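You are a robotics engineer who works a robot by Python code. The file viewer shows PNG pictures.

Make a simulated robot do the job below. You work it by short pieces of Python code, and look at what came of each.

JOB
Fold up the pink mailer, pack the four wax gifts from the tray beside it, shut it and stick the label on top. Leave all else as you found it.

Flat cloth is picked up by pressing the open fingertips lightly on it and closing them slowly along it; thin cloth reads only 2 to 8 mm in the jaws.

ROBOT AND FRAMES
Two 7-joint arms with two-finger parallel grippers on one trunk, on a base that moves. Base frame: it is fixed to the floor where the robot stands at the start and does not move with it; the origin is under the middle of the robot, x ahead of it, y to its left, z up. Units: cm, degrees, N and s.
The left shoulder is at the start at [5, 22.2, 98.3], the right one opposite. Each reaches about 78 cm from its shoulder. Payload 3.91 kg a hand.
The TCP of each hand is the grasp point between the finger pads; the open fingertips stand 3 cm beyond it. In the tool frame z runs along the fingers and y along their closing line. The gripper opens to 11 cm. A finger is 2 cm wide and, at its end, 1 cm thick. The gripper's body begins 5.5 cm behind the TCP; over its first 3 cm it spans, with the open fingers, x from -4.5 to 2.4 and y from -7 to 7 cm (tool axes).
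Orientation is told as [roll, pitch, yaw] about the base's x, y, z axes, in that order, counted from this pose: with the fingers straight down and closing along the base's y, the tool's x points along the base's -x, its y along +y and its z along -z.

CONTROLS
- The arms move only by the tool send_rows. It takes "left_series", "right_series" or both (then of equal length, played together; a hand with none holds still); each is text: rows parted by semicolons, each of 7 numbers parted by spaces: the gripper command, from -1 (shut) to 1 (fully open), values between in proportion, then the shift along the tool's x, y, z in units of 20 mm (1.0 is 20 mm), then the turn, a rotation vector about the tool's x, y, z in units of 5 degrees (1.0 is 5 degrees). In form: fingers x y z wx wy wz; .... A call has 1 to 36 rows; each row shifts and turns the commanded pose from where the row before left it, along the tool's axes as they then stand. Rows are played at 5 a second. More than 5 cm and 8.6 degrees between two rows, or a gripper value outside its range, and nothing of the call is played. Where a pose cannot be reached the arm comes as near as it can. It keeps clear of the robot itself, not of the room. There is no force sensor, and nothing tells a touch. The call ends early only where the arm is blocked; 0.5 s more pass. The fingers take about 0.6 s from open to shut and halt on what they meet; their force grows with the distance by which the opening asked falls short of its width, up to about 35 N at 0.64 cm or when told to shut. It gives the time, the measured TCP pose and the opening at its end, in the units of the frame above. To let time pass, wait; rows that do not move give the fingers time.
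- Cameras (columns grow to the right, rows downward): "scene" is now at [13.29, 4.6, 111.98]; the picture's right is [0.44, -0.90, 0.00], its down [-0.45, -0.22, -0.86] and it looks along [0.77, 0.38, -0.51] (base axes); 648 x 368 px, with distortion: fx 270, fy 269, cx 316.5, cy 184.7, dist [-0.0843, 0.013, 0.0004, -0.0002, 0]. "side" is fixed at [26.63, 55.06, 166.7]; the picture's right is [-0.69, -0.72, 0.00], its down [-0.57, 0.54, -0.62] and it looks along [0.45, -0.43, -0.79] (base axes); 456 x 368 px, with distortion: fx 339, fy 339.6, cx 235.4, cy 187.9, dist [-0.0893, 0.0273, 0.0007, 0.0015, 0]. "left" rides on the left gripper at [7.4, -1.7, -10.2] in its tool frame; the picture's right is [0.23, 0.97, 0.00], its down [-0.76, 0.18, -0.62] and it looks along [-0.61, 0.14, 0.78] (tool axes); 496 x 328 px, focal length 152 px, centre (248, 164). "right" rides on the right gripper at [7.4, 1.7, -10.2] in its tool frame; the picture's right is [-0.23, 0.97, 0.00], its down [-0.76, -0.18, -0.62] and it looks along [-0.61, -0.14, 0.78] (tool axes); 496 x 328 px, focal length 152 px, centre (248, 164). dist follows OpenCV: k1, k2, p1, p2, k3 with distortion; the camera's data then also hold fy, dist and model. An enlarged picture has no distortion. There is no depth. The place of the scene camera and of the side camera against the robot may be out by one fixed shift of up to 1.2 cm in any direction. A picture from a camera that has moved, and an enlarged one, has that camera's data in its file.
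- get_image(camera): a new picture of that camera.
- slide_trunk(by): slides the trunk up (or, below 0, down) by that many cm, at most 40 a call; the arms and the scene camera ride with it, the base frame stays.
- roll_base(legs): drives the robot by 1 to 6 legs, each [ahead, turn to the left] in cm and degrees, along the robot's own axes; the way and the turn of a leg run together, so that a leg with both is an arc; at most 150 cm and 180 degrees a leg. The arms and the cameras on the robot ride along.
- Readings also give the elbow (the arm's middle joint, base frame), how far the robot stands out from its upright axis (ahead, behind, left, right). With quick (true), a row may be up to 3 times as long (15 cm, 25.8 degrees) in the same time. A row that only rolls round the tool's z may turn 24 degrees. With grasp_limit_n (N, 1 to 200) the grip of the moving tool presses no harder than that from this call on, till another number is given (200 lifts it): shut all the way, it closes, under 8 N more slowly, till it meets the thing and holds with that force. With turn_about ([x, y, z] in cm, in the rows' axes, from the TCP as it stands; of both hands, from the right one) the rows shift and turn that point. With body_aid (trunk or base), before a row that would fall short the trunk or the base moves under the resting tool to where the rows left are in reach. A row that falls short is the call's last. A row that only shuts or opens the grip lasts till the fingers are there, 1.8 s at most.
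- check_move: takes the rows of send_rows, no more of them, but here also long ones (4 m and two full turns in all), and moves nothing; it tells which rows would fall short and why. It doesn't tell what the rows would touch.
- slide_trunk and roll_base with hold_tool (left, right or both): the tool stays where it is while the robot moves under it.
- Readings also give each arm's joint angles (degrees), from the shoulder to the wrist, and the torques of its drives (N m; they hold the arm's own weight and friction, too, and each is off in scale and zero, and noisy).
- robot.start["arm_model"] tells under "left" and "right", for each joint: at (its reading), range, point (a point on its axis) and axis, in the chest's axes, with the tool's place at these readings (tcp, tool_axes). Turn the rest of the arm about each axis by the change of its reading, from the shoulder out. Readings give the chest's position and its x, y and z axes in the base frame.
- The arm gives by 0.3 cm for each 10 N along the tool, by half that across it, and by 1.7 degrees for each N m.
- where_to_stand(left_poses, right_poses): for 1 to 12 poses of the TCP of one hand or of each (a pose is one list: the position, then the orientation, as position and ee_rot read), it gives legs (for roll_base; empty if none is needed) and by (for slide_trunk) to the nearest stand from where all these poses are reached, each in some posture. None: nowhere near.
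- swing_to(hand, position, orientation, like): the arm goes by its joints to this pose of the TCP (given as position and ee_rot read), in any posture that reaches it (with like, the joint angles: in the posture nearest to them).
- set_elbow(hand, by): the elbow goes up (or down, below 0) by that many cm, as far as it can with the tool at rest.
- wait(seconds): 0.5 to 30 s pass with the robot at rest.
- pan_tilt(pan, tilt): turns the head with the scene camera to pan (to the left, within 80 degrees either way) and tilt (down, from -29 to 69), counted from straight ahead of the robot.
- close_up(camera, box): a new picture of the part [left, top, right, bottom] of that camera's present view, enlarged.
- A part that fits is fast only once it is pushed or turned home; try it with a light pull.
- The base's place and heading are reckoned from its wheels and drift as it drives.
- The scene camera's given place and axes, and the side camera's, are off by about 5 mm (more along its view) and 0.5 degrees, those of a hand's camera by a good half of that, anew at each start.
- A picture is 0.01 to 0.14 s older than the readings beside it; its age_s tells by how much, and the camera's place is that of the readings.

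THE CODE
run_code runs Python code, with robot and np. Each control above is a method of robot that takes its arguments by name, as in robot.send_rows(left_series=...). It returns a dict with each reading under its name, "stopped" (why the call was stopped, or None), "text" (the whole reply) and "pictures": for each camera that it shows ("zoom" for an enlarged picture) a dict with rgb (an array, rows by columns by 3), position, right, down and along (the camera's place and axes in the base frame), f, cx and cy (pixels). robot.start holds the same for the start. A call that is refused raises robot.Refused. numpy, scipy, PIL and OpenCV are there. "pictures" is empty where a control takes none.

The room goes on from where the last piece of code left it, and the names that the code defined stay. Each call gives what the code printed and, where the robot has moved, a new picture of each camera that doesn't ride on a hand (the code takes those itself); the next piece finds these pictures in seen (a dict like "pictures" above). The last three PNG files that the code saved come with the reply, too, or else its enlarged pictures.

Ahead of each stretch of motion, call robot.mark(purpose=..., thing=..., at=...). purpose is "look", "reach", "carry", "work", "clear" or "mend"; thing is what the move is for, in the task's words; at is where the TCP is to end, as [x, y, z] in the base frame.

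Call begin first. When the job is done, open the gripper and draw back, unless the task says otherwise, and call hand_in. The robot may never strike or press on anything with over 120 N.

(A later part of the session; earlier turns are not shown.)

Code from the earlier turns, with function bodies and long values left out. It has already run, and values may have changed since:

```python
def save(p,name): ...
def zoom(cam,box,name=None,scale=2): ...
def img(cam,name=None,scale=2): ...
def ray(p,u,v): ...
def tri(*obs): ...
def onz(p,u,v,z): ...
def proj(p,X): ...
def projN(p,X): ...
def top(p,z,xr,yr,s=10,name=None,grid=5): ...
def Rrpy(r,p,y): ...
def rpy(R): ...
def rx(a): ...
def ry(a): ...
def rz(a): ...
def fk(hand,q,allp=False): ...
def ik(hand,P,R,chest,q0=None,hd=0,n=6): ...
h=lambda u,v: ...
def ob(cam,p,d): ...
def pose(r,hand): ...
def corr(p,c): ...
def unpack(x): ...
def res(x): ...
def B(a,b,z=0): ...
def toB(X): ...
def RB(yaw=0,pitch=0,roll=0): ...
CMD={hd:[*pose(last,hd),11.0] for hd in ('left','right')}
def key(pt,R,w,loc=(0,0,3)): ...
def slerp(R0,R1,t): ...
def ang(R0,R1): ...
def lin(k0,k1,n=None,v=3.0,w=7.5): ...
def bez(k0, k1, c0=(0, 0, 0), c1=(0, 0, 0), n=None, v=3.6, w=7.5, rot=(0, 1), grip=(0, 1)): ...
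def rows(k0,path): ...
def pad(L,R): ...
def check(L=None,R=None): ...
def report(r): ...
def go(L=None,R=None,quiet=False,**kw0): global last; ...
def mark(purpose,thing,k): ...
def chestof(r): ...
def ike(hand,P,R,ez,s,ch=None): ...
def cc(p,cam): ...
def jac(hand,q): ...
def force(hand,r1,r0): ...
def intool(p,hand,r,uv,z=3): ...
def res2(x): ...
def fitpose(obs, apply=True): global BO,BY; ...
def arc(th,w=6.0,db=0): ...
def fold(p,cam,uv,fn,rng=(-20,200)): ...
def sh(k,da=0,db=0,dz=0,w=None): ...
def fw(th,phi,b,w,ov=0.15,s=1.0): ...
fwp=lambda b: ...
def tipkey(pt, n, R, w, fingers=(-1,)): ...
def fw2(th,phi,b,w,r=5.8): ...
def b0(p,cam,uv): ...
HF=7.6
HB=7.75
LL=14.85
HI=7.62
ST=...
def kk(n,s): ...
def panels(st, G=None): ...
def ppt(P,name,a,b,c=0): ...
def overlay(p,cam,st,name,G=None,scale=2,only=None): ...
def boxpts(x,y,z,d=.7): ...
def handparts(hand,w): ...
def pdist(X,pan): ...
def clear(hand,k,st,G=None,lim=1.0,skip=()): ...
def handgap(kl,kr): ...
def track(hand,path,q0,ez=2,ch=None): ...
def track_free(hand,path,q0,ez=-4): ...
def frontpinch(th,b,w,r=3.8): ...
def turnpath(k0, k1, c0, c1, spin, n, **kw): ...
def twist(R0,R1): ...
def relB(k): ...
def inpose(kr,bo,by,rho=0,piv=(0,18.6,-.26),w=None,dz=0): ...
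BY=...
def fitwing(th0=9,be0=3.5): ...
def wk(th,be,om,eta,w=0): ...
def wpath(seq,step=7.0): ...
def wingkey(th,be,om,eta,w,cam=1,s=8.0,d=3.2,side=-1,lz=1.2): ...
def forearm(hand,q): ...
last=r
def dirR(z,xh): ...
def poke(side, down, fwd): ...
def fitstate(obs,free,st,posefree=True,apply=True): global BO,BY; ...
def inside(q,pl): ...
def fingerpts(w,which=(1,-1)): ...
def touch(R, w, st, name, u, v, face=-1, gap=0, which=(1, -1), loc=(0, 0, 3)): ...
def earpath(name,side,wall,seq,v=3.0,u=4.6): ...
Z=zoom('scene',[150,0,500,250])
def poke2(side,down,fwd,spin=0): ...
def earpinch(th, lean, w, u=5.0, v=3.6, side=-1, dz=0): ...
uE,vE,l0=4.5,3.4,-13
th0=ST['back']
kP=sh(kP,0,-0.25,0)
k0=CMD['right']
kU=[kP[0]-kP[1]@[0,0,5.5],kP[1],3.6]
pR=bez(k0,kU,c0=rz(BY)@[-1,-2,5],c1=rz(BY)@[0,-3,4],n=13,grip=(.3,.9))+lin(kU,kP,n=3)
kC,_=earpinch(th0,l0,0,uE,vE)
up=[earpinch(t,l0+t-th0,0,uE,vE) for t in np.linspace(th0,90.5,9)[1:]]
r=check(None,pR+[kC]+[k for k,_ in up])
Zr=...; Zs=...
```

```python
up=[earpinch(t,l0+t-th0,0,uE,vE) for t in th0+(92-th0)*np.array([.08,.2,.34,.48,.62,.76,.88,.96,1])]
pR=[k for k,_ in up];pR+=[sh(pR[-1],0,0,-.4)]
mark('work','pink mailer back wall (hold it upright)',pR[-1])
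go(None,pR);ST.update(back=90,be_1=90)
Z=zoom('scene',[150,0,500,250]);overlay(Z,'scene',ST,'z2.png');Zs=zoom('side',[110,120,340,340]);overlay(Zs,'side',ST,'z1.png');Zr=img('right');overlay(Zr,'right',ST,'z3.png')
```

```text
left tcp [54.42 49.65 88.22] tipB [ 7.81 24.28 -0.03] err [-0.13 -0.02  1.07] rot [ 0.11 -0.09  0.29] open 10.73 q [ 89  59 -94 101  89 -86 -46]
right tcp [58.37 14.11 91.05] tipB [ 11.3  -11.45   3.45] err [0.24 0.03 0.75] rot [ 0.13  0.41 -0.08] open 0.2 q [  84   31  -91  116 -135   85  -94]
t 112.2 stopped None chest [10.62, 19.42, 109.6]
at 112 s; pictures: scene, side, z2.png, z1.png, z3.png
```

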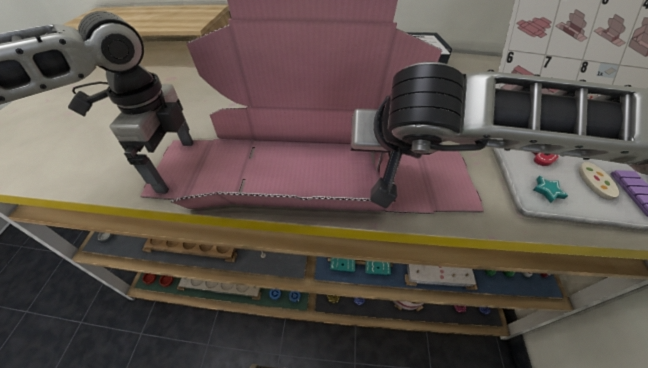

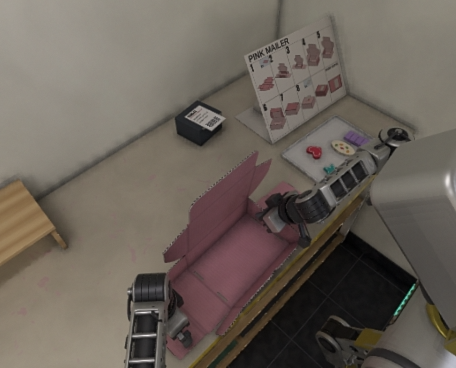

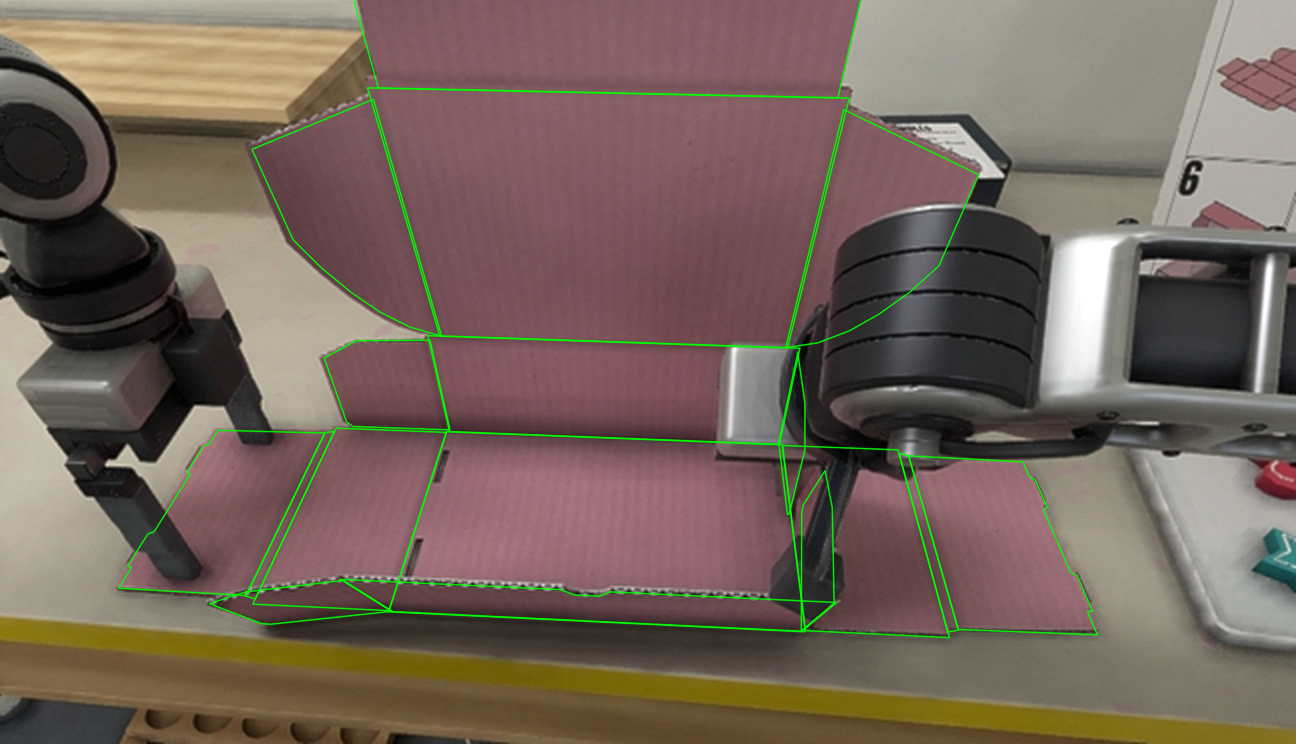

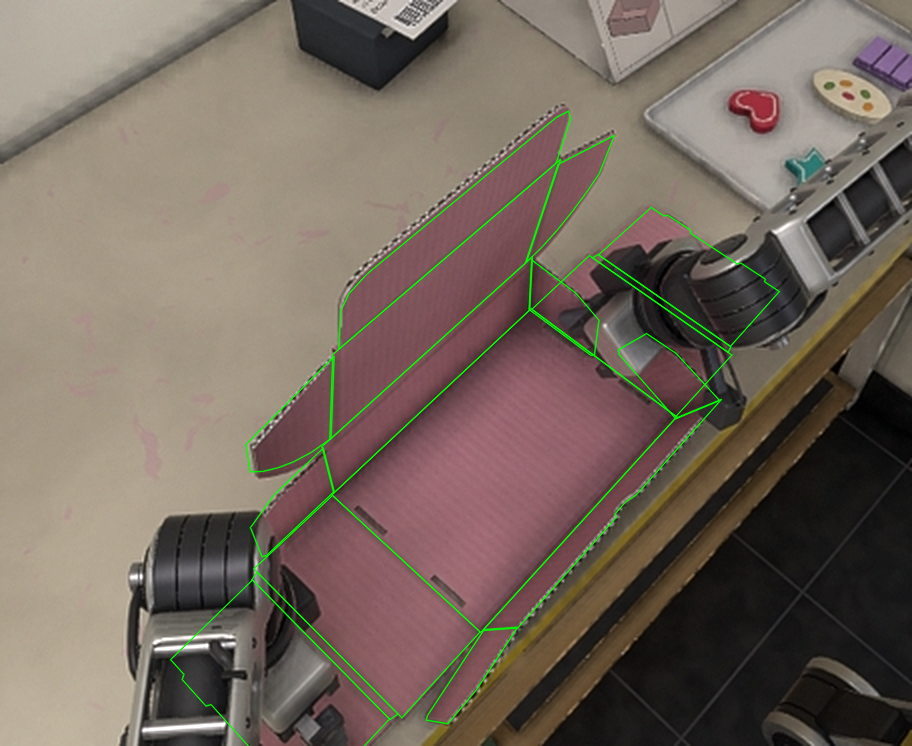

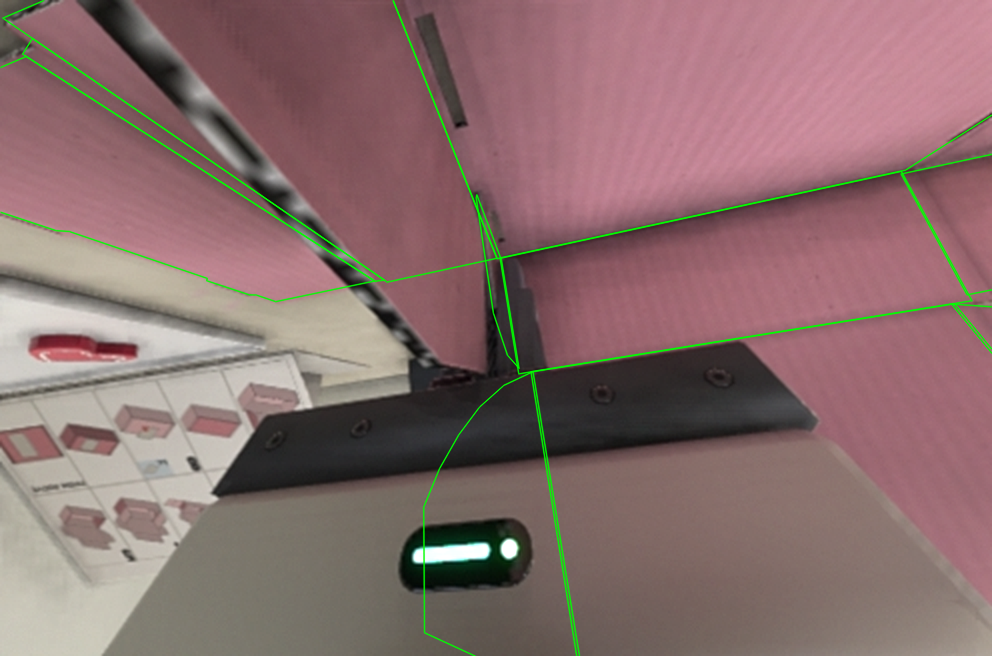

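```python
def earpath2(name,side,wall,seq,v=3.2,u=4.8,spin=180):
    out=[]
    for e,th,dn,fw_,gap in seq:
        st=dict(ST);st[kk(name,side)]=e;st[wall]=th;out.append((touch(poke2(side,dn,fw_,spin),0,st,kk(name,side),u,v,gap=gap),st))
    return out
def densify(k0,path,v=3.2,w=8.0):
    out=[]
    for k in path: out+=lin(k0,k,v=v,w=w);k0=k
    return out
pe=earpath2('be',1,'back',[(0,90,47,3,.7),(12,90,49,8,0),(27,90,51,15,0),(42,90,53,22,0),(57,90,55,29,0),(73,90,57,36,0),(89,90,59,43,0),(105,90,60,50,0),(122,90,61,57,0),(138,90,62,64,0),(154,90,62,71,0),(168,90,62,77,0)])
for k,st in pe: print(st['be1'],toB(k[0]+k[1]@[0,0,3]),clear('left',k,st,lim=1.0,skip=[('f+','be1'),('f-','be1')]),handgap(k,CMD['right']))
k0=CMD['left'];k1=sh(k0,0,0,2.0)
pA=[k1]+bez(k1,pe[0][0],c0=rz(BY)@[3,1.5,2],c1=rz(BY)@[1.5,9,1],n=9,grip=(0,.6))
print([toB(k[0]+k[1]@[0,0,3]) for k in pA],[c for k in densify(k1,pA[1:],1,3) for c in clear('left',k,ST,lim=.6)])
r=check(pA+[k for k,_ in pe[1:]])
```

```text
0 [18.25 16.28  3.07] [] 23.9
12 [16.32 16.52  3.07] [] 23.3
27 [14.86 16.44  3.07] [] 22.7
42 [13.49 15.95  3.07] [] 21.5
57 [12.41 15.22  3.07] [] 19.7
73 [11.51 14.19  3.07] [] 17.6
89 [10.92 12.93  3.07] [] 15.3
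105 [10.72 11.52  3.07] [] 13.1
122 [10.95 10.02  3.07] [] 10.8
138 [11.59  8.72  3.07] [] 8.9
154 [12.6   7.65  3.07] [] 7.5
168 [13.7   7.    3.07] ['f+/back 0.8'] 6.8
[array([ 7.94, 24.3 ,  0.9 ]), array([ 8.9 , 24.45,  1.42]), array([10.38, 24.63,  1.97]), array([12.26, 24.67,  2.46]), array([14.39, 24.34,  2.84]), array([16.44, 23.33,  3.06]), array([17.84, 21.5 ,  3.1 ]), array([18.35, 19.42,  3.06]), array([18.38, 17.61,  3.03]), array([18.25, 16.28,  3.07])] []
check: every row is in reach
at 112 s; pictures: scene, side
```

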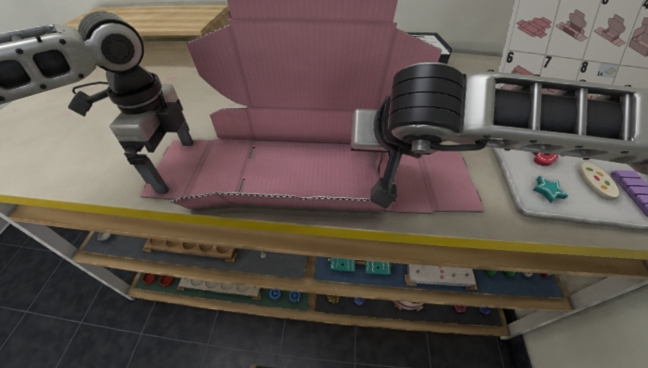

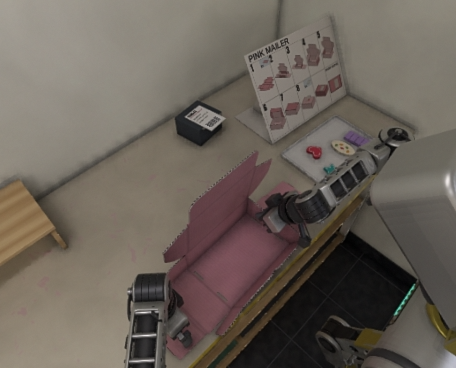

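```python
mark('reach','pink mailer left back ear',pA[-1])
go(pA,None,quiet=True,grasp_limit_n=200)
mark('work','pink mailer left back ear',pe[-1][0])
go([k for k,_ in pe[1:]],None);stE=pe[-1][1]
Z=zoom('scene',[150,0,500,250]);overlay(Z,'scene',stE,'z2.png');Zs=zoom('side',[110,120,340,340]);overlay(Zs,'side',stE,'z1.png');Zl=img('left');overlay(Zl,'left',stE,'z3.png')
```

```text
left tcp [59.79 32.93 91.41] tipB [13.45  6.93  3.51] err [-0.25 -0.08  0.44] rot [0.1  0.08 0.04] open 0.01 q [ 86  40 -90 110  62 -74  62]
right tcp [58.34 14.08 91.04] tipB [ 11.31 -11.49   3.47] err [0.2  0.   0.74] rot [ 0.11 -0.49 -0.45] open 0.2 q [  83   31  -92  116 -137   84  -93]
t 117.4 stopped None chest [10.64, 19.48, 110.64]
at 117 s; pictures: scene, side, z2.png, z1.png, z3.png
```

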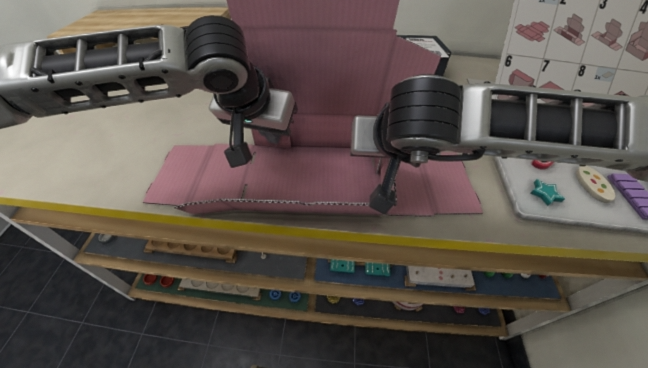

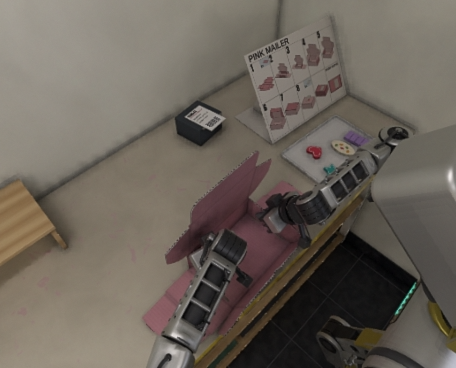

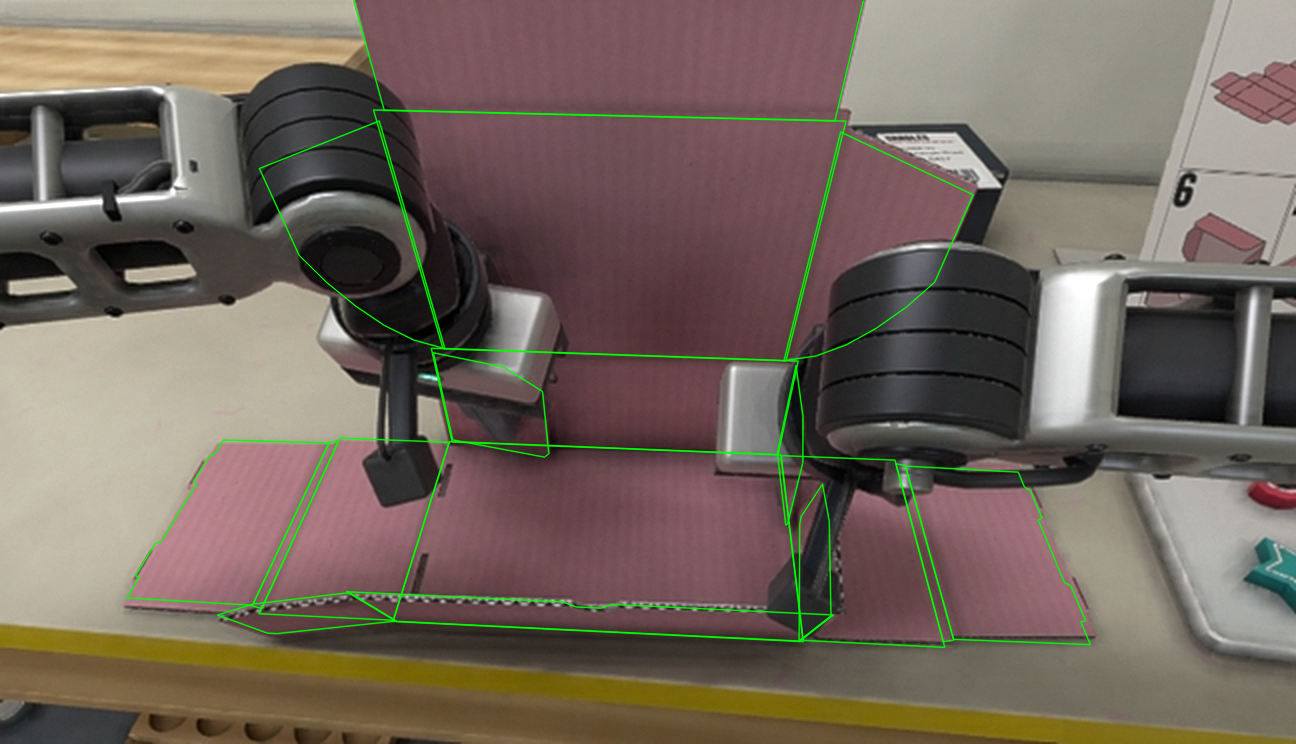

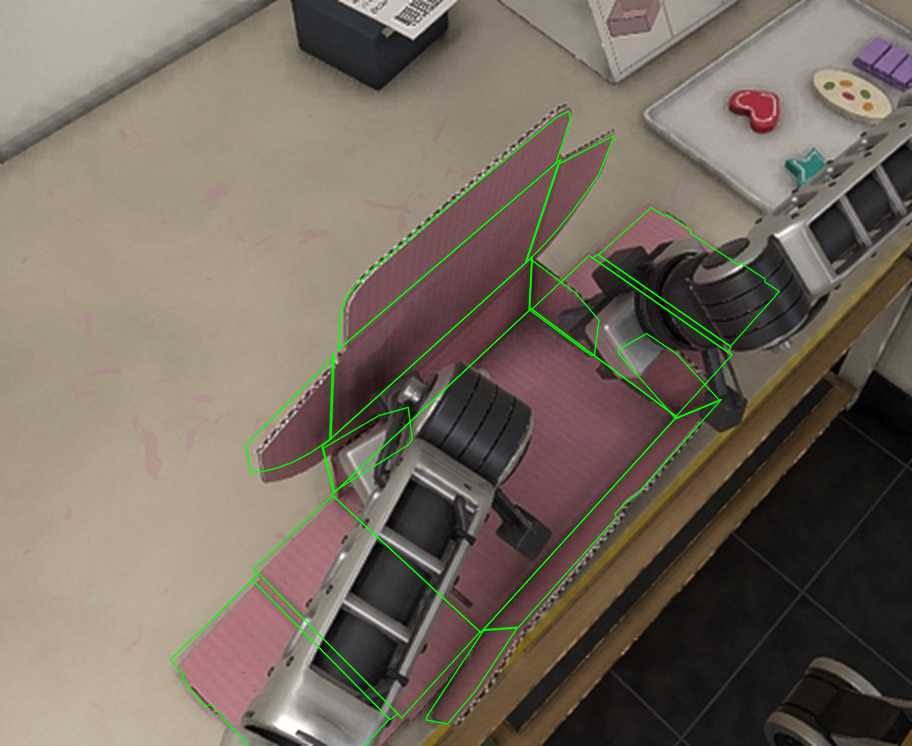

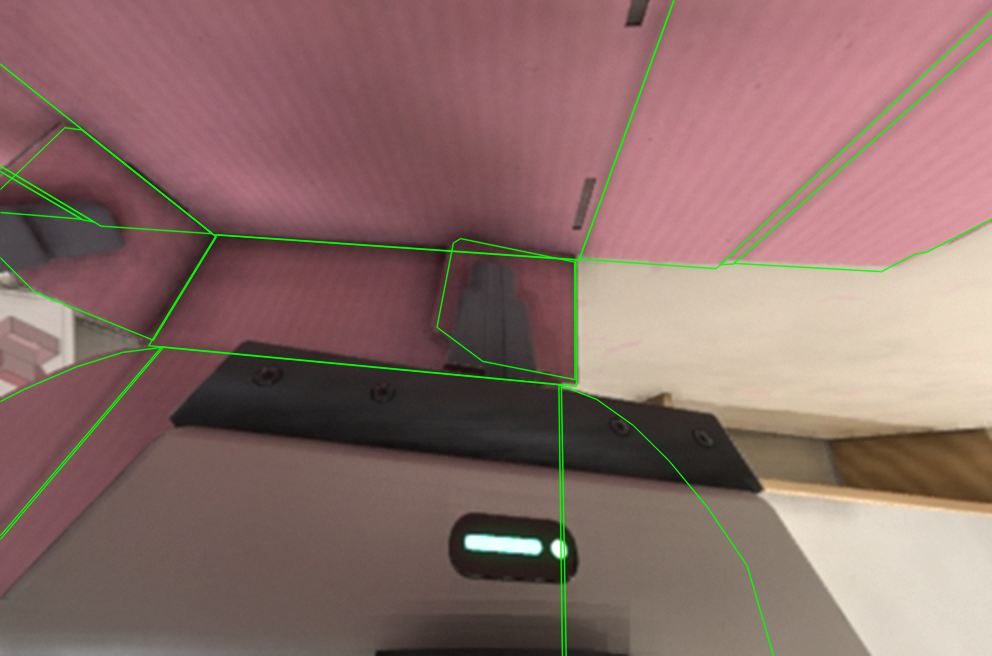

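```python
Zc=zoom('scene',[150,0,500,250],'zc');Zs=zoom('side',[110,120,340,340],'zs');Zl=img('left','l')
```

```text
Traceback (most recent call last):
  File "code80", line 1, in <module>
    Zc=zoom('scene',[150,0,500,250],'zc');Zs=zoom('side',[110,120,340,340],'zs');Zl=img('left','l')
  File "code2", line 5, in zoom
    im=Image.fromarray(p['rgb']); im=im.resize((im.width*scale,im.height*scale),Image.LANCZOS); im.save(name)
                                                                                                ~~~~~~~^^^^^^
ValueError: unknown file extension:
at 117 s; pictures: 255_zoom.png
```

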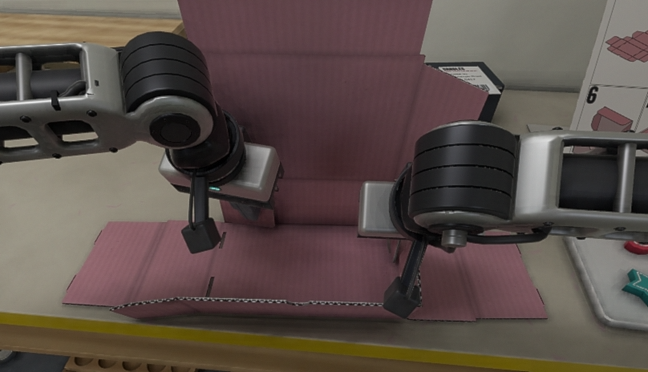

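```python
Zc=zoom('scene',[150,0,500,250]);Zs=zoom('side',[110,120,340,340]);Zl=img('left')
st=dict(ST,be1=168)
overlay(Zc,'scene',st,'a.png');overlay(Zs,'side',st,'b.png');overlay(Zl,'left',st,'c.png')
print([ (k[0].round(1),s[ 'be1']) for k,s in pe] if isinstance(pe[0],tuple) else len(pe))
```

```text
[(array([65.1, 44.4, 90.5]), 0), (array([63. , 44.4, 90.6]), 12), (array([61.4, 44.1, 90.7]), 27), (array([59.9, 43.3, 90.7]), 42), (array([58.7, 42.4, 90.8]), 57), (array([57.7, 41.1, 90.8]), 73), (array([57.1, 39.6, 90.9]), 89), (array([56.9, 38. , 90.9]), 105), (array([57.2, 36.3, 90.9]), 122), (array([57.9, 34.9, 91. ]), 138), (array([58.9, 33.7, 91. ]), 154), (array([60., 33., 91.]), 168)]
at 117 s; pictures: a.png, b.png, c.png
```

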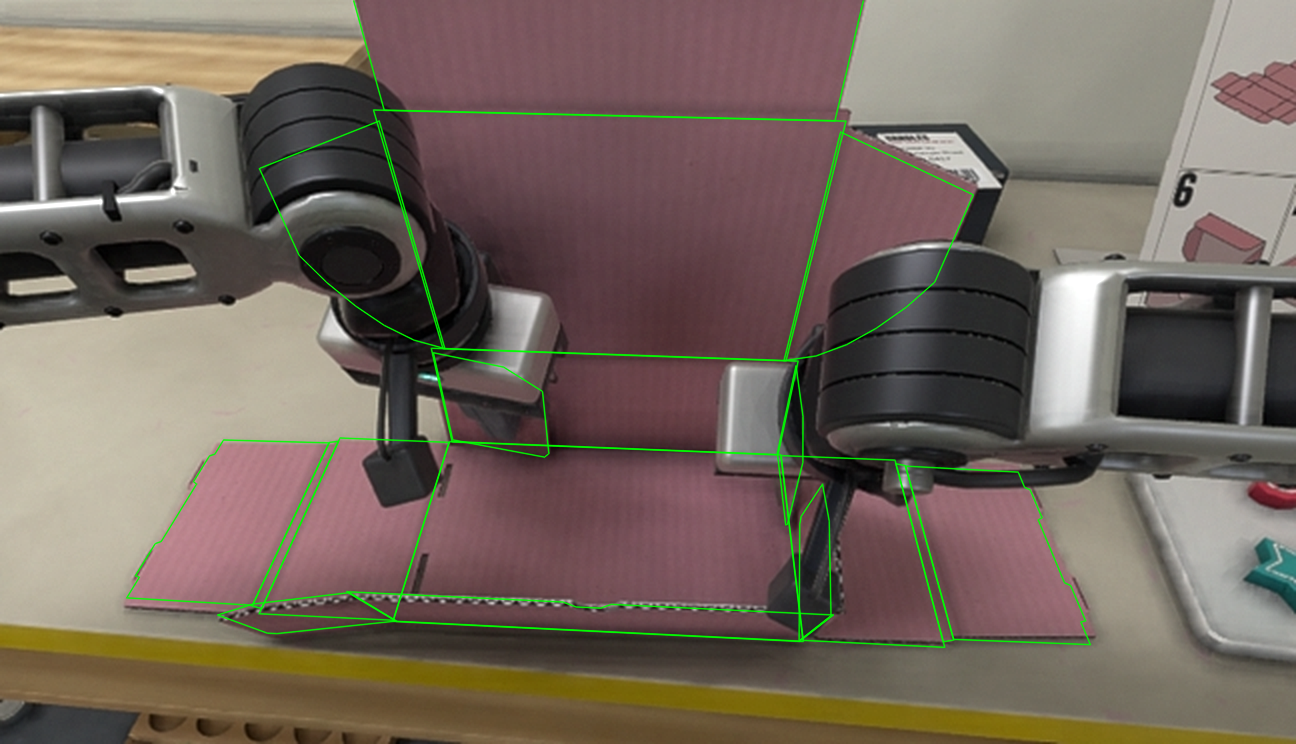

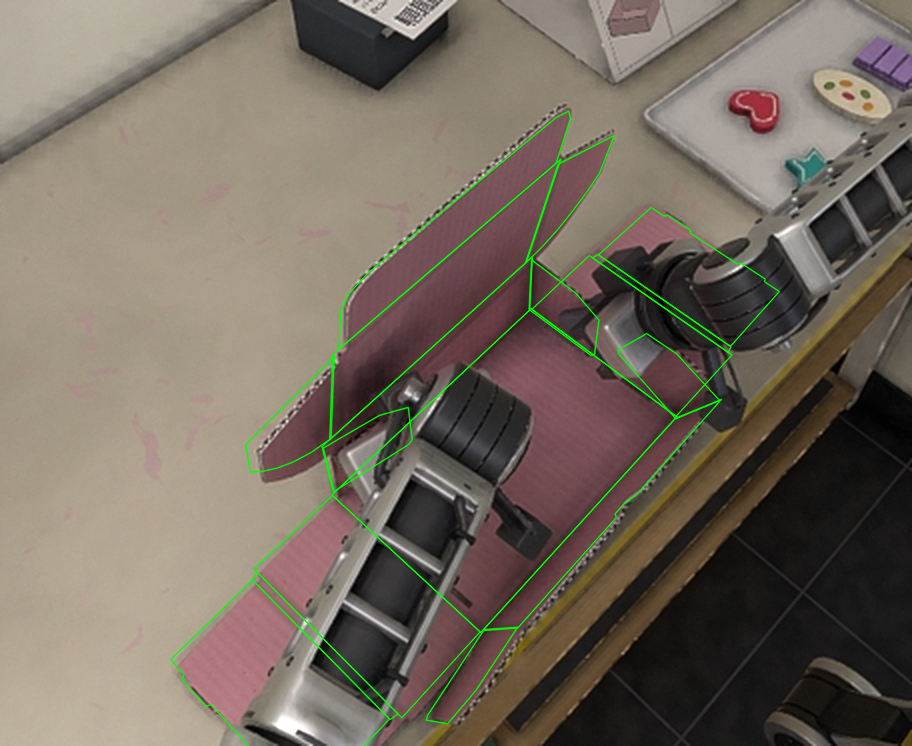

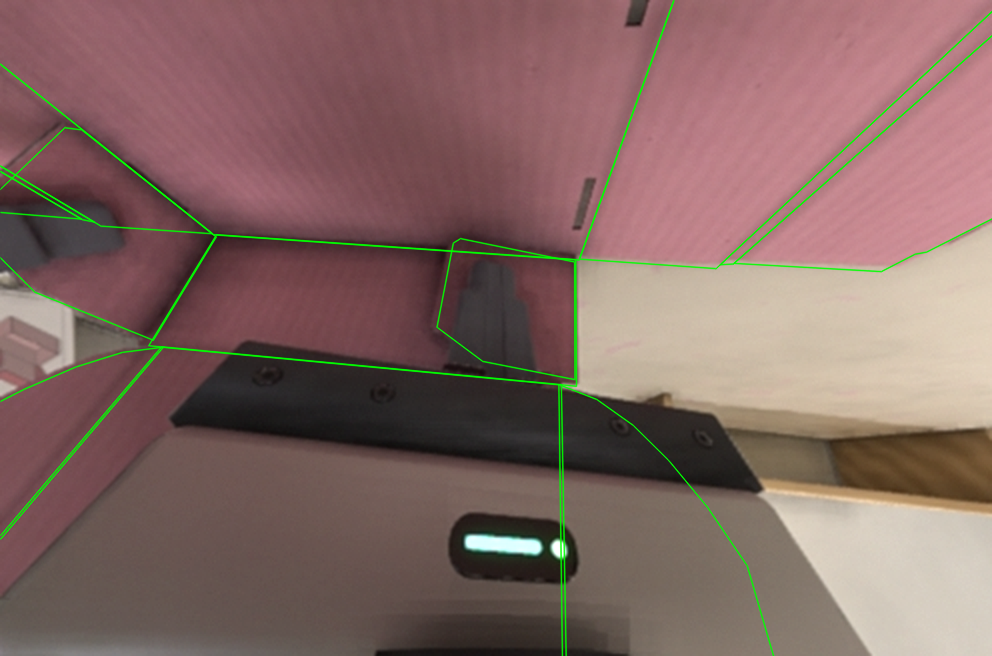

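```python
fitpose([(Zc,'scene','flapN+',(126,604)),(Zc,'scene','flapN-',(1094,635)),(Zc,'scene','flapF+',(220,445)),(Zc,'scene','flapF-',(1021,471)),(Zs,'side','flapF+',(174,661)),(Zs,'side','flapF-',(655,207))])
ST['be1']=168
print('right clear with front 90:',clear('right',CMD['right'],dict(ST,front=90),lim=2.0))
print('right clear with front 65:',clear('right',CMD['right'],dict(ST,front=65),lim=2.0))
# release path of the back ear
rel=[k for k,s in pe[6:-1][::-1]]
def fekey(e,th,dn,fw_,w,u=4.8,v=4.0,gap=0):
    st=dict(ST,fe1=e,front=th,be1=88)
    R=poke2(1,dn,fw_,180);Rb=rz(-BY)@R;s=1 if Rb[0,1]>0 else -1   # far finger
    return touch(R,w,st,'fe1',u,v,gap=gap,which=(s,),loc=(0,s*w/2,3)),st
seq=[(-9,65,50,30,0,1.0),(5,68,50,27,0,0),(22,74,50,22,0,0),(40,80,50,15,0,0),(58,85,50,8,0,0),(75,88,50,2,2.5,0),(90,88,50,0,6,0)]
pf=[fekey(e,th,dn,f,w,gap=g) for e,th,dn,f,w,g in seq]
for k,s in pf: print(s['fe1'],toB(k[0]+k[1]@[0,0,3]).round(1),k[2],clear('left',k,s,lim=.8))
```

```text
pose [48.06 24.61  4.41] res [ 0.3 -0.4  0.2  2.7  0.2 -0.9 -0.3 -1.1  0.7  0.9 -2.2 -1.4]
right clear with front 90: ['f+/fe_1 0.3', 'f+/be_1 0.0', 'f-/fe_1 0.2', 'f-/be_1 0.0', 'body/fe_1 0.7', 'cam/front 1.5', 'cam/fe_1 1.7']
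right clear with front 65: ['f+/fe_1 1.1', 'f+/be_1 0.0', 'f-/fe_1 1.1', 'f-/be_1 0.0', 'body/fe_1 0.2', 'cam/front 0.1', 'cam/fe_1 0.3']
-9 [-5.4 15.7  1.8] 0.0 []
5 [-2.9 16.4  3. ] 0.0 ['f+/fe1 -0.0']
22 [-0.7 16.5  3.8] 0.0 ['f+/fe1 -0.0', 'f-/fe1 0.6']
40 [ 1.3 16.   4.2] 0.0 ['f+/fe1 -0.1', 'f-/fe1 0.5']
58 [ 3.1 15.   4.2] 0.0 ['f+/fe1 -0.1', 'f-/fe1 0.3']
75 [ 3.  13.7  4. ] 2.5 ['f+/fe1 -0.0', 'f-/fe1 0.8']
90 [ 1.7 12.4  4. ] 6.0 ['f+/fe1 0.0']
at 117 s; pictures: none, as the robot has not moved
```

```python
rel=[k for k,s in pe[5:-1][::-1]]
seq=[(-9,65,50,30,0,.9,5.5),(6,68,50,27,0,0,5.3),(22,74,50,22,0,0,5),(40,80,50,15,0,0,5),(58,83,50,8,0,0,5),(75,84,50,2,3.5,0,5),(90,84,50,0,7.5,0,5)]
pf=[fekey(e,th,dn,f,w,u=u,v=4.4,gap=g) for e,th,dn,f,w,g,u in seq]
tr=bez(rel[-1],pf[0][0],rz(BY)@[-4,9,1],rz(BY)@[-5,9,1],v=3.8)
stA=dict(ST,be1=88)
for k in tr: print('tr',toB(k[0]+k[1]@[0,0,3]).round(1),clear('left',k,stA,lim=1.2))
for k,s in pf: print(s['fe1'],toB(k[0]+k[1]@[0,0,3]).round(1),k[2],clear('left',k,s,lim=.8),handgap(k,CMD['right']))
path=densify(CMD['left'],rel+tr+[k for k,s in pf[1:]],v=4,w=8.3)
print(len(path));check(L=path)
print(track_free('left',path[::3],last['left_joint angles']))
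```

```text
tr [11.  15.9  3.3] []
tr [ 9.3 17.8  3.4] []
tr [ 6.9 19.7  3.6] []
tr [ 3.8 21.2  3.6] []
tr [ 0.5 22.1  3.5] []
tr [-2.9 22.2  3.3] []
tr [-5.5 20.7  2.9] []
tr [-5.7 18.2  2.6] []
tr [-5.  16.5  2.4] ['f+/fe1 0.5']
-9 [-5.  16.5  2.4] 0.0 ['f+/fe1 0.5'] 22.6
6 [-2.5 16.9  3.6] 0.0 ['f+/fe1 -0.0', 'f-/fe1 0.8'] 21.9
22 [-0.7 16.7  4.2] 0.0 ['f+/fe1 -0.0', 'f-/fe1 0.6'] 21.2
40 [ 1.4 16.2  4.6] 0.0 ['f+/fe1 -0.1', 'f-/fe1 0.5'] 20.4
58 [ 3.  15.2  4.7] 0.0 ['f+/fe1 -0.1', 'f-/fe1 0.3'] 19.3
75 [ 2.3 13.8  4.7] 3.5 ['f+/fe1 -0.0'] 18.1
90 [ 0.8 12.4  4.8] 7.5 ['f+/fe1 0.0'] 16.7
21
check: every row is in reach
[(0.0, array([ 79,  43, -83, 112,  61, -75,  53])), (0.0, array([ 76,  57, -80, 116,  72, -64,  22])), (0.0, array([ 71,  66, -75, 111,  88, -58, -10])), (0.0, array([ 25,  82, -30, 123,  94, -56, -21])), (0.0, array([ 115,  106, -125,  141,   93,  -53,  -25])), (0.0, array([ 135,   93, -146,  137,   94,  -46,  -21])), (0.0, array([ 63,  74, -66, 116, 110, -60, -46]))]
at 117 s; pictures: scene, side
```

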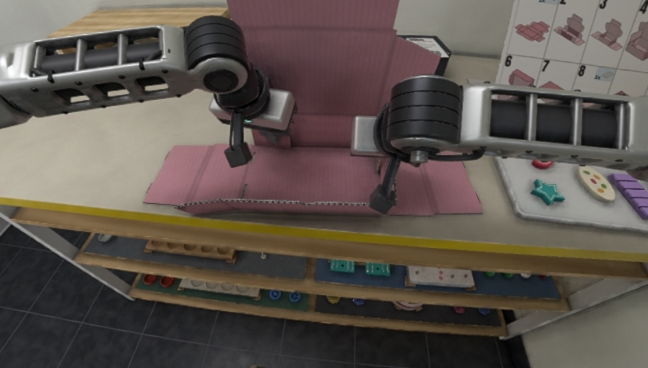

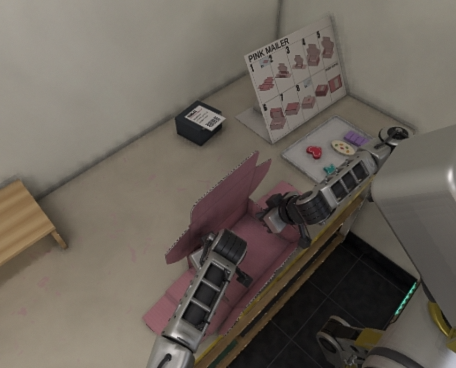

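```python
seq=[(-9,65,52,24,0,.9,5.5),(6,68,51,22,0,0,5.3),(22,74,50,18,0,0,5),(40,80,50,12,0,0,5),(58,83,50,6,0,0,5),(75,84,50,2,3.5,0,5),(90,84,50,0,7.5,0,5)]
pf=[fekey(e,th,dn,f,w,u=u,v=4.4,gap=g) for e,th,dn,f,w,g,u in seq]
tr=bez(rel[-1],pf[0][0],rz(BY)@[-4,8.5,1],rz(BY)@[-4.5,8.5,1],v=3.8)
for k in tr: print('tr',toB(k[0]+k[1]@[0,0,3]).round(1),clear('left',k,stA,lim=1.0))
mark('clear','left back ear of the mailer',rel[-1]);go(L=densify(CMD['left'],rel,v=4,w=8.3),quiet=True)
mark('reach','left front ear of the mailer',tr[-1]);go(L=tr)
ST['be1']=88
Zc=zoom('scene',[150,0,500,250]);Zs=zoom('side',[110,120,340,340]);Zl=img('left')
overlay(Zc,'scene',ST,'a.png');overlay(Zs,'side',ST,'b.png');overlay(Zl,'left',ST,'c.png')
```

```text
tr [10.9 15.8  3.3] []
tr [ 9.3 17.6  3.4] []
tr [ 6.9 19.4  3.5] []
tr [ 3.9 20.8  3.6] []
tr [ 0.6 21.7  3.5] []
tr [-2.7 21.8  3.3] []
tr [-5.3 20.5  2.9] []
tr [-5.7 18.2  2.5] []
tr [-5.1 16.5  2.3] ['f+/fe1 0.4']
left tcp [40.62 42.32 90.07] tipB [-5.29 16.55  2.46] err [-0.19  0.07  0.12] rot [ 0.08 -0.14  0.21] open 0.01 q [ 72  94 -86 141  93 -44 -22]
right tcp [58.35 14.09 91.04] tipB [ 11.35 -11.31   3.47] err [0.21 0.01 0.74] rot [ 0.11 -0.49 -0.45] open 0.2 q [  83   31  -92  116 -136   85  -93]
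t 122.4 stopped None chest [10.58, 19.29, 110.19]
at 122 s; pictures: scene, side, a.png, b.png, c.png
```

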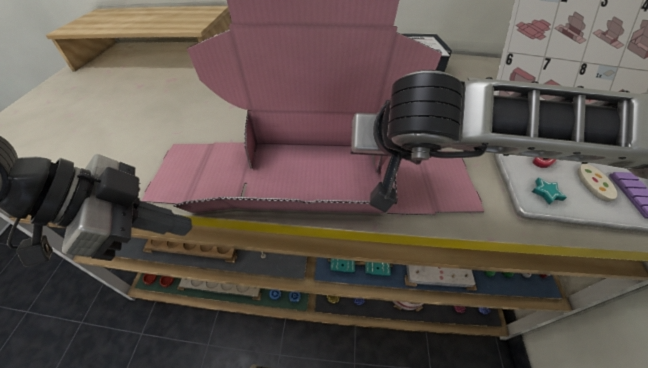

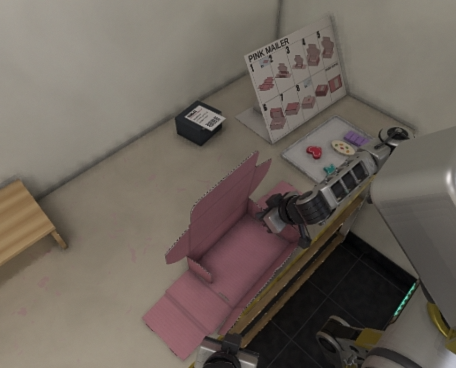

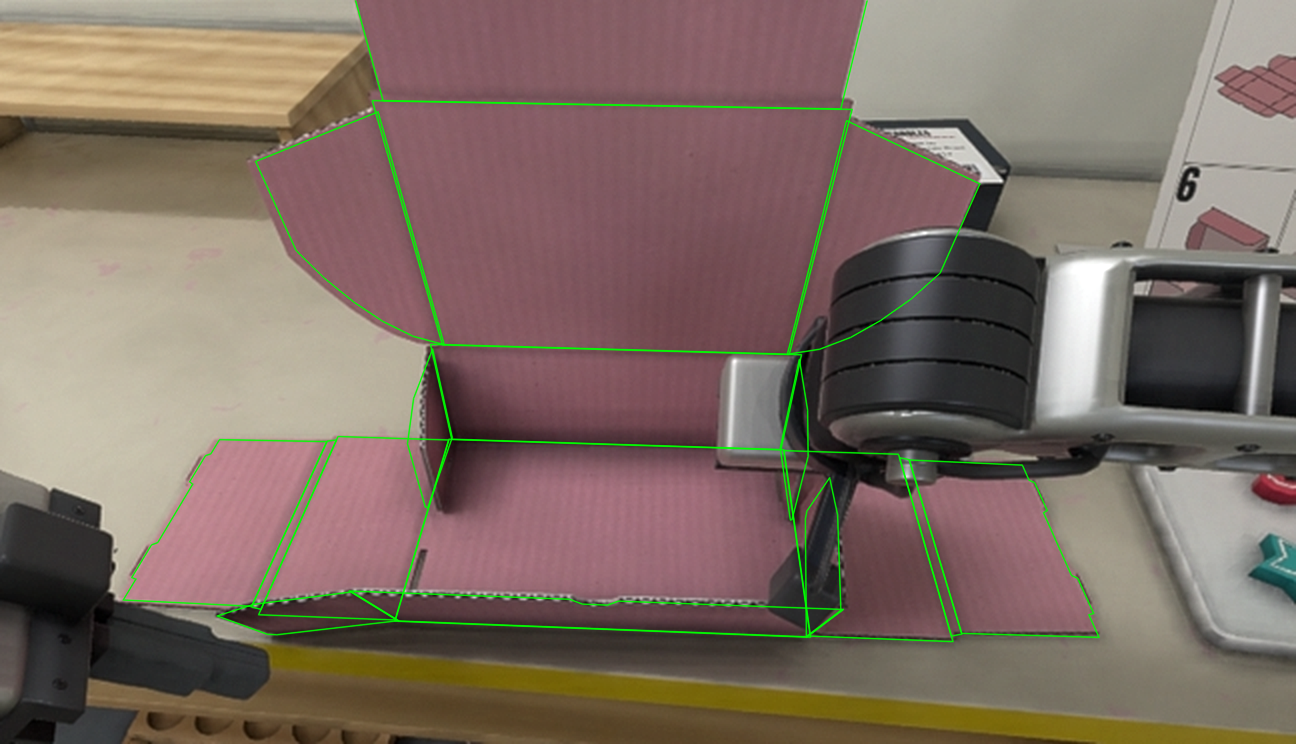

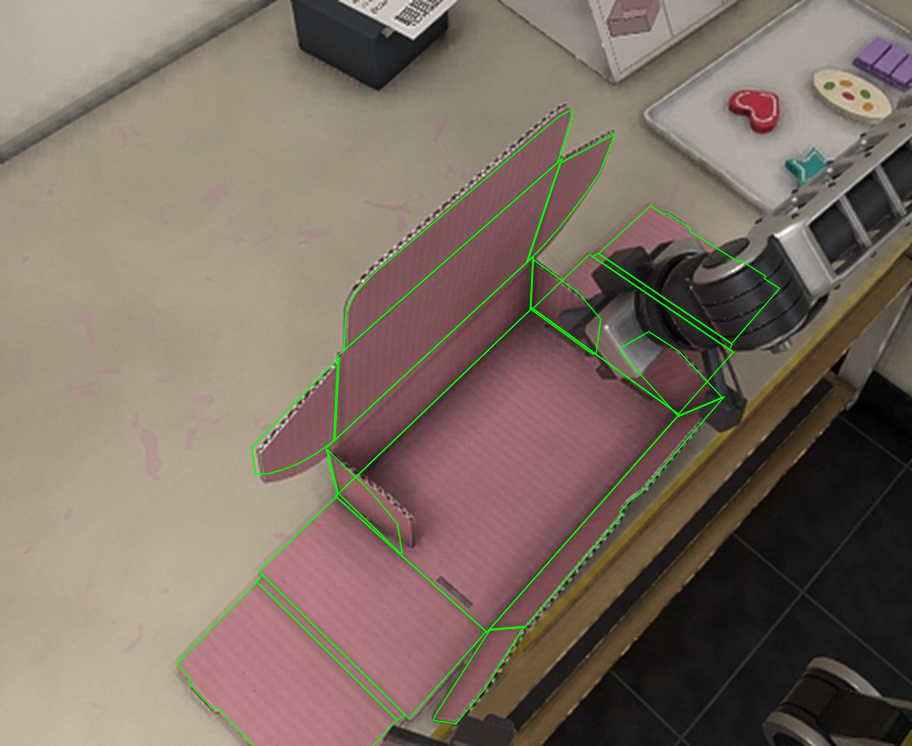

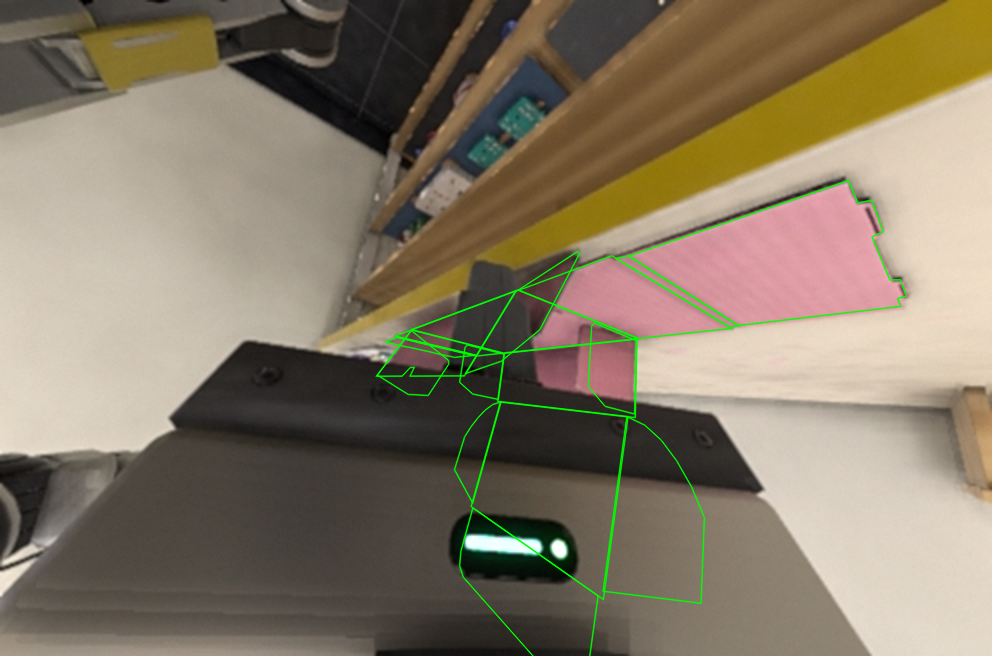

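```python
ST['be1']=95
mark('work','left front ear of the mailer',pf[-1][0]);go(L=densify(CMD['left'],[k for k,s in pf[1:]],v=2.2,w=8.3))
Zc=zoom('scene',[150,0,500,250]);Zs=zoom('side',[110,120,340,340]);Zl=img('left')
st=dict(ST,fe1=90,front=77)
overlay(Zc,'scene',st,'a.png');overlay(Zs,'side',st,'b.png');overlay(Zl,'left',st,'c.png')
```

```text
left tcp [47.52 38.94 92.42] tipB [ 0.56 12.4   4.88] err [-0.2   0.03  0.1 ] rot [-0.11  0.07  0.02] open 7.5 q [ 81  72 -86 119 115 -58 -50]
right tcp [58.35 14.11 91.03] tipB [ 11.35 -11.3    3.46] err [0.22 0.03 0.73] rot [ 0.11 -0.49 -0.55] open 0.2 q [  83   31  -92  116 -137   84  -93]
t 124.4 stopped None chest [10.54, 19.41, 110.35]
at 124 s; pictures: scene, side, a.png, b.png, c.png
```

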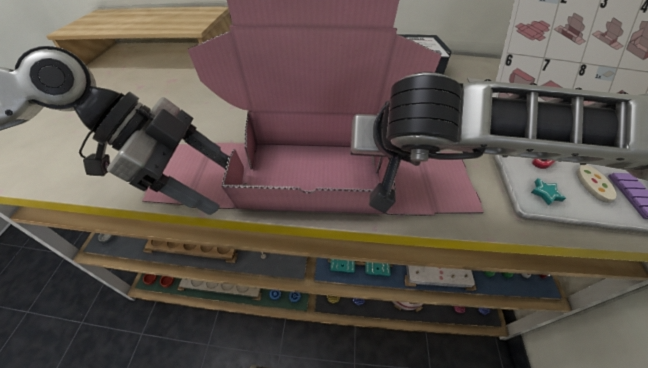

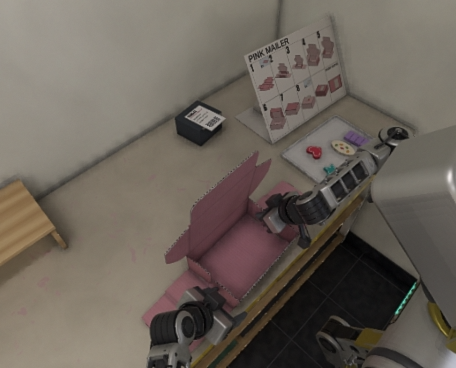

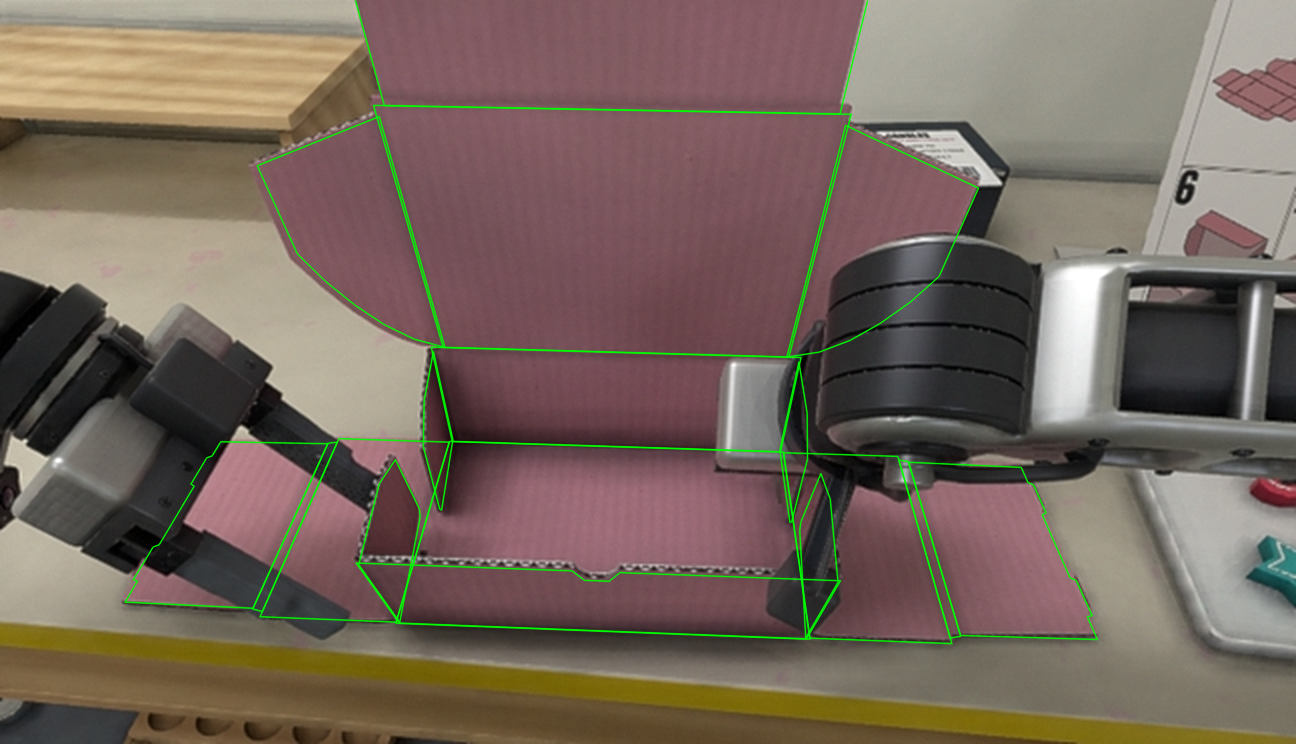

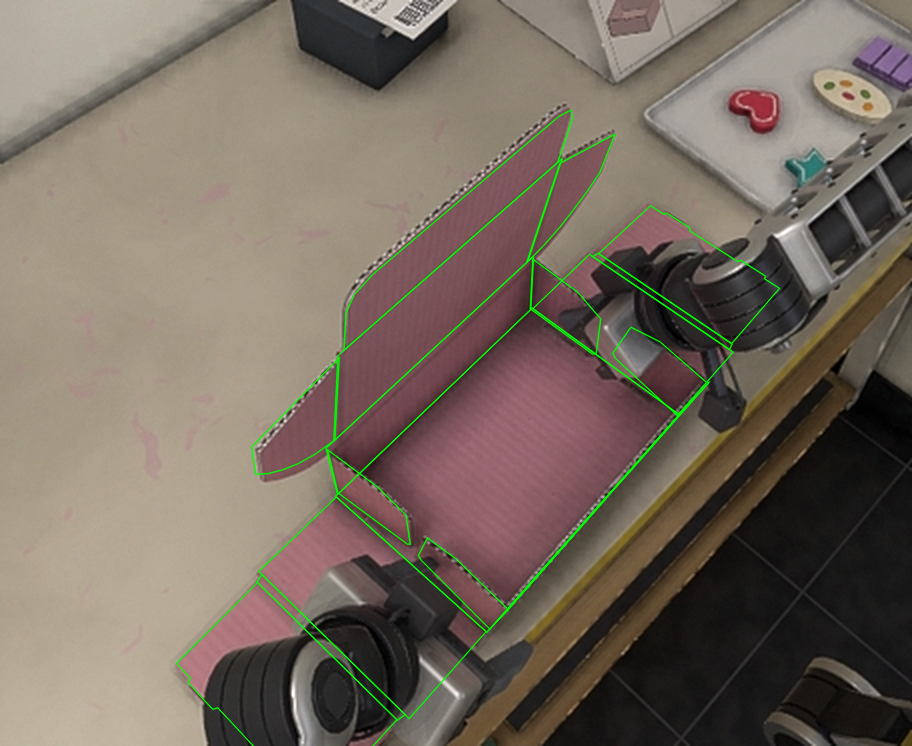

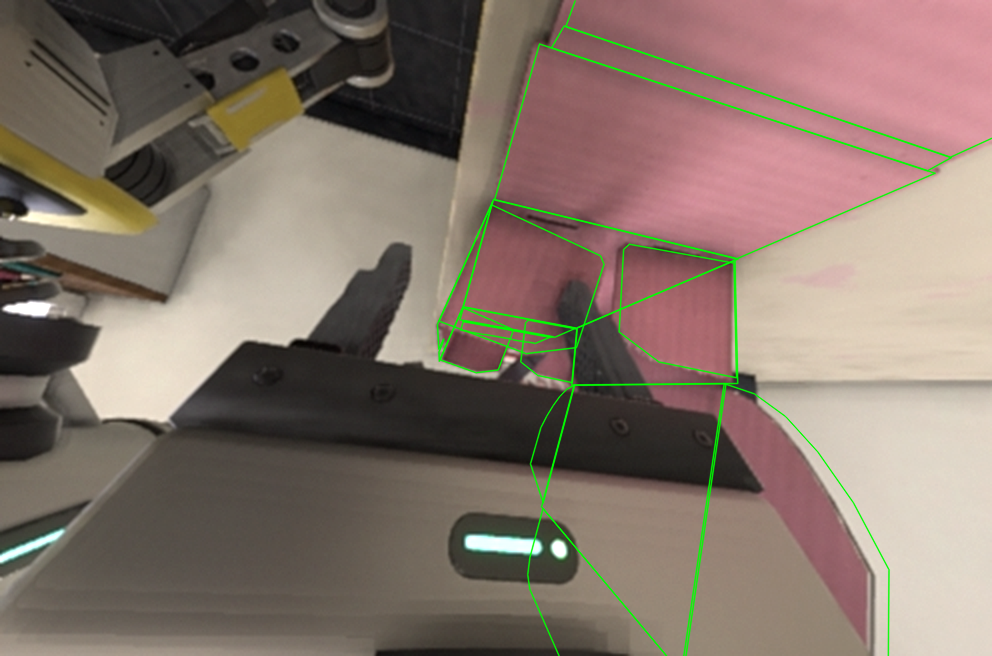

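```python
def sq(bt,zt,af,an,dn=50): return key(B((af+an)/2+.1,bt,zt),poke2(1,dn,0,180),af-an)
ps=[sq(10.6,4.6,4.2,-2.9),sq(9.1,4.3,3.6,-2.2),sq(7.9,4.1,2.8,-1.3),sq(7.3,4.0,1.8,-.6),sq(7.1,4.0,.85,-.35)]
for k,(e,th) in zip(ps,[(110,78),(130,78),(143,81),(158,86),(170,88)]): print(k[2],clear('left',k,dict(ST,fe1=e,front=th),lim=.9),handgap(k,CMD['right']))
check(L=ps)
mark('work','left front ear of the mailer',ps[-1]);go(L=densify(CMD['left'],ps,v=1.7))
Zc=zoom('scene',[150,0,500,250]);Zs=zoom('side',[110,120,340,340]);Zl=img('left')
st=dict(ST,fe1=170,front=88)
overlay(Zc,'scene',st,'a.png');overlay(Zs,'side',st,'b.png');overlay(Zl,'left',st,'c.png')
```

```text
7.1 ['f+/fe1 0.1'] 15.0
5.800000000000001 ['f+/fe1 0.5', 'f-/front 0.4', 'f-/fe1 0.5'] 13.6
4.1 ['f+/fe1 0.2', 'f-/front -0.1', 'f-/fe1 0.1'] 12.4
2.4 ['f+/fe1 0.1', 'f-/front -0.1', 'f-/fe1 -0.1'] 11.9
1.2 ['f+/fe1 0.1', 'f-/front -0.1', 'f-/fe1 -0.1'] 11.9
check: every row is in reach
left tcp [47.68 33.63 91.57] tipB [0.34 7.1  4.02] err [-0.03 -0.    0.02] rot [ 0.03 -0.38  0.41] open 1.08 q [ 82  64 -89 121 107 -52 -39]
right tcp [58.36 14.1  91.03] tipB [ 11.36 -11.3    3.46] err [0.23 0.02 0.73] rot [ 0.11 -0.49 -0.45] open 0.2 q [  83   31  -92  116 -137   84  -93]
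t 125.9 stopped None chest [10.72, 19.45, 110.55]
at 126 s; pictures: scene, side, a.png, b.png, c.png
```

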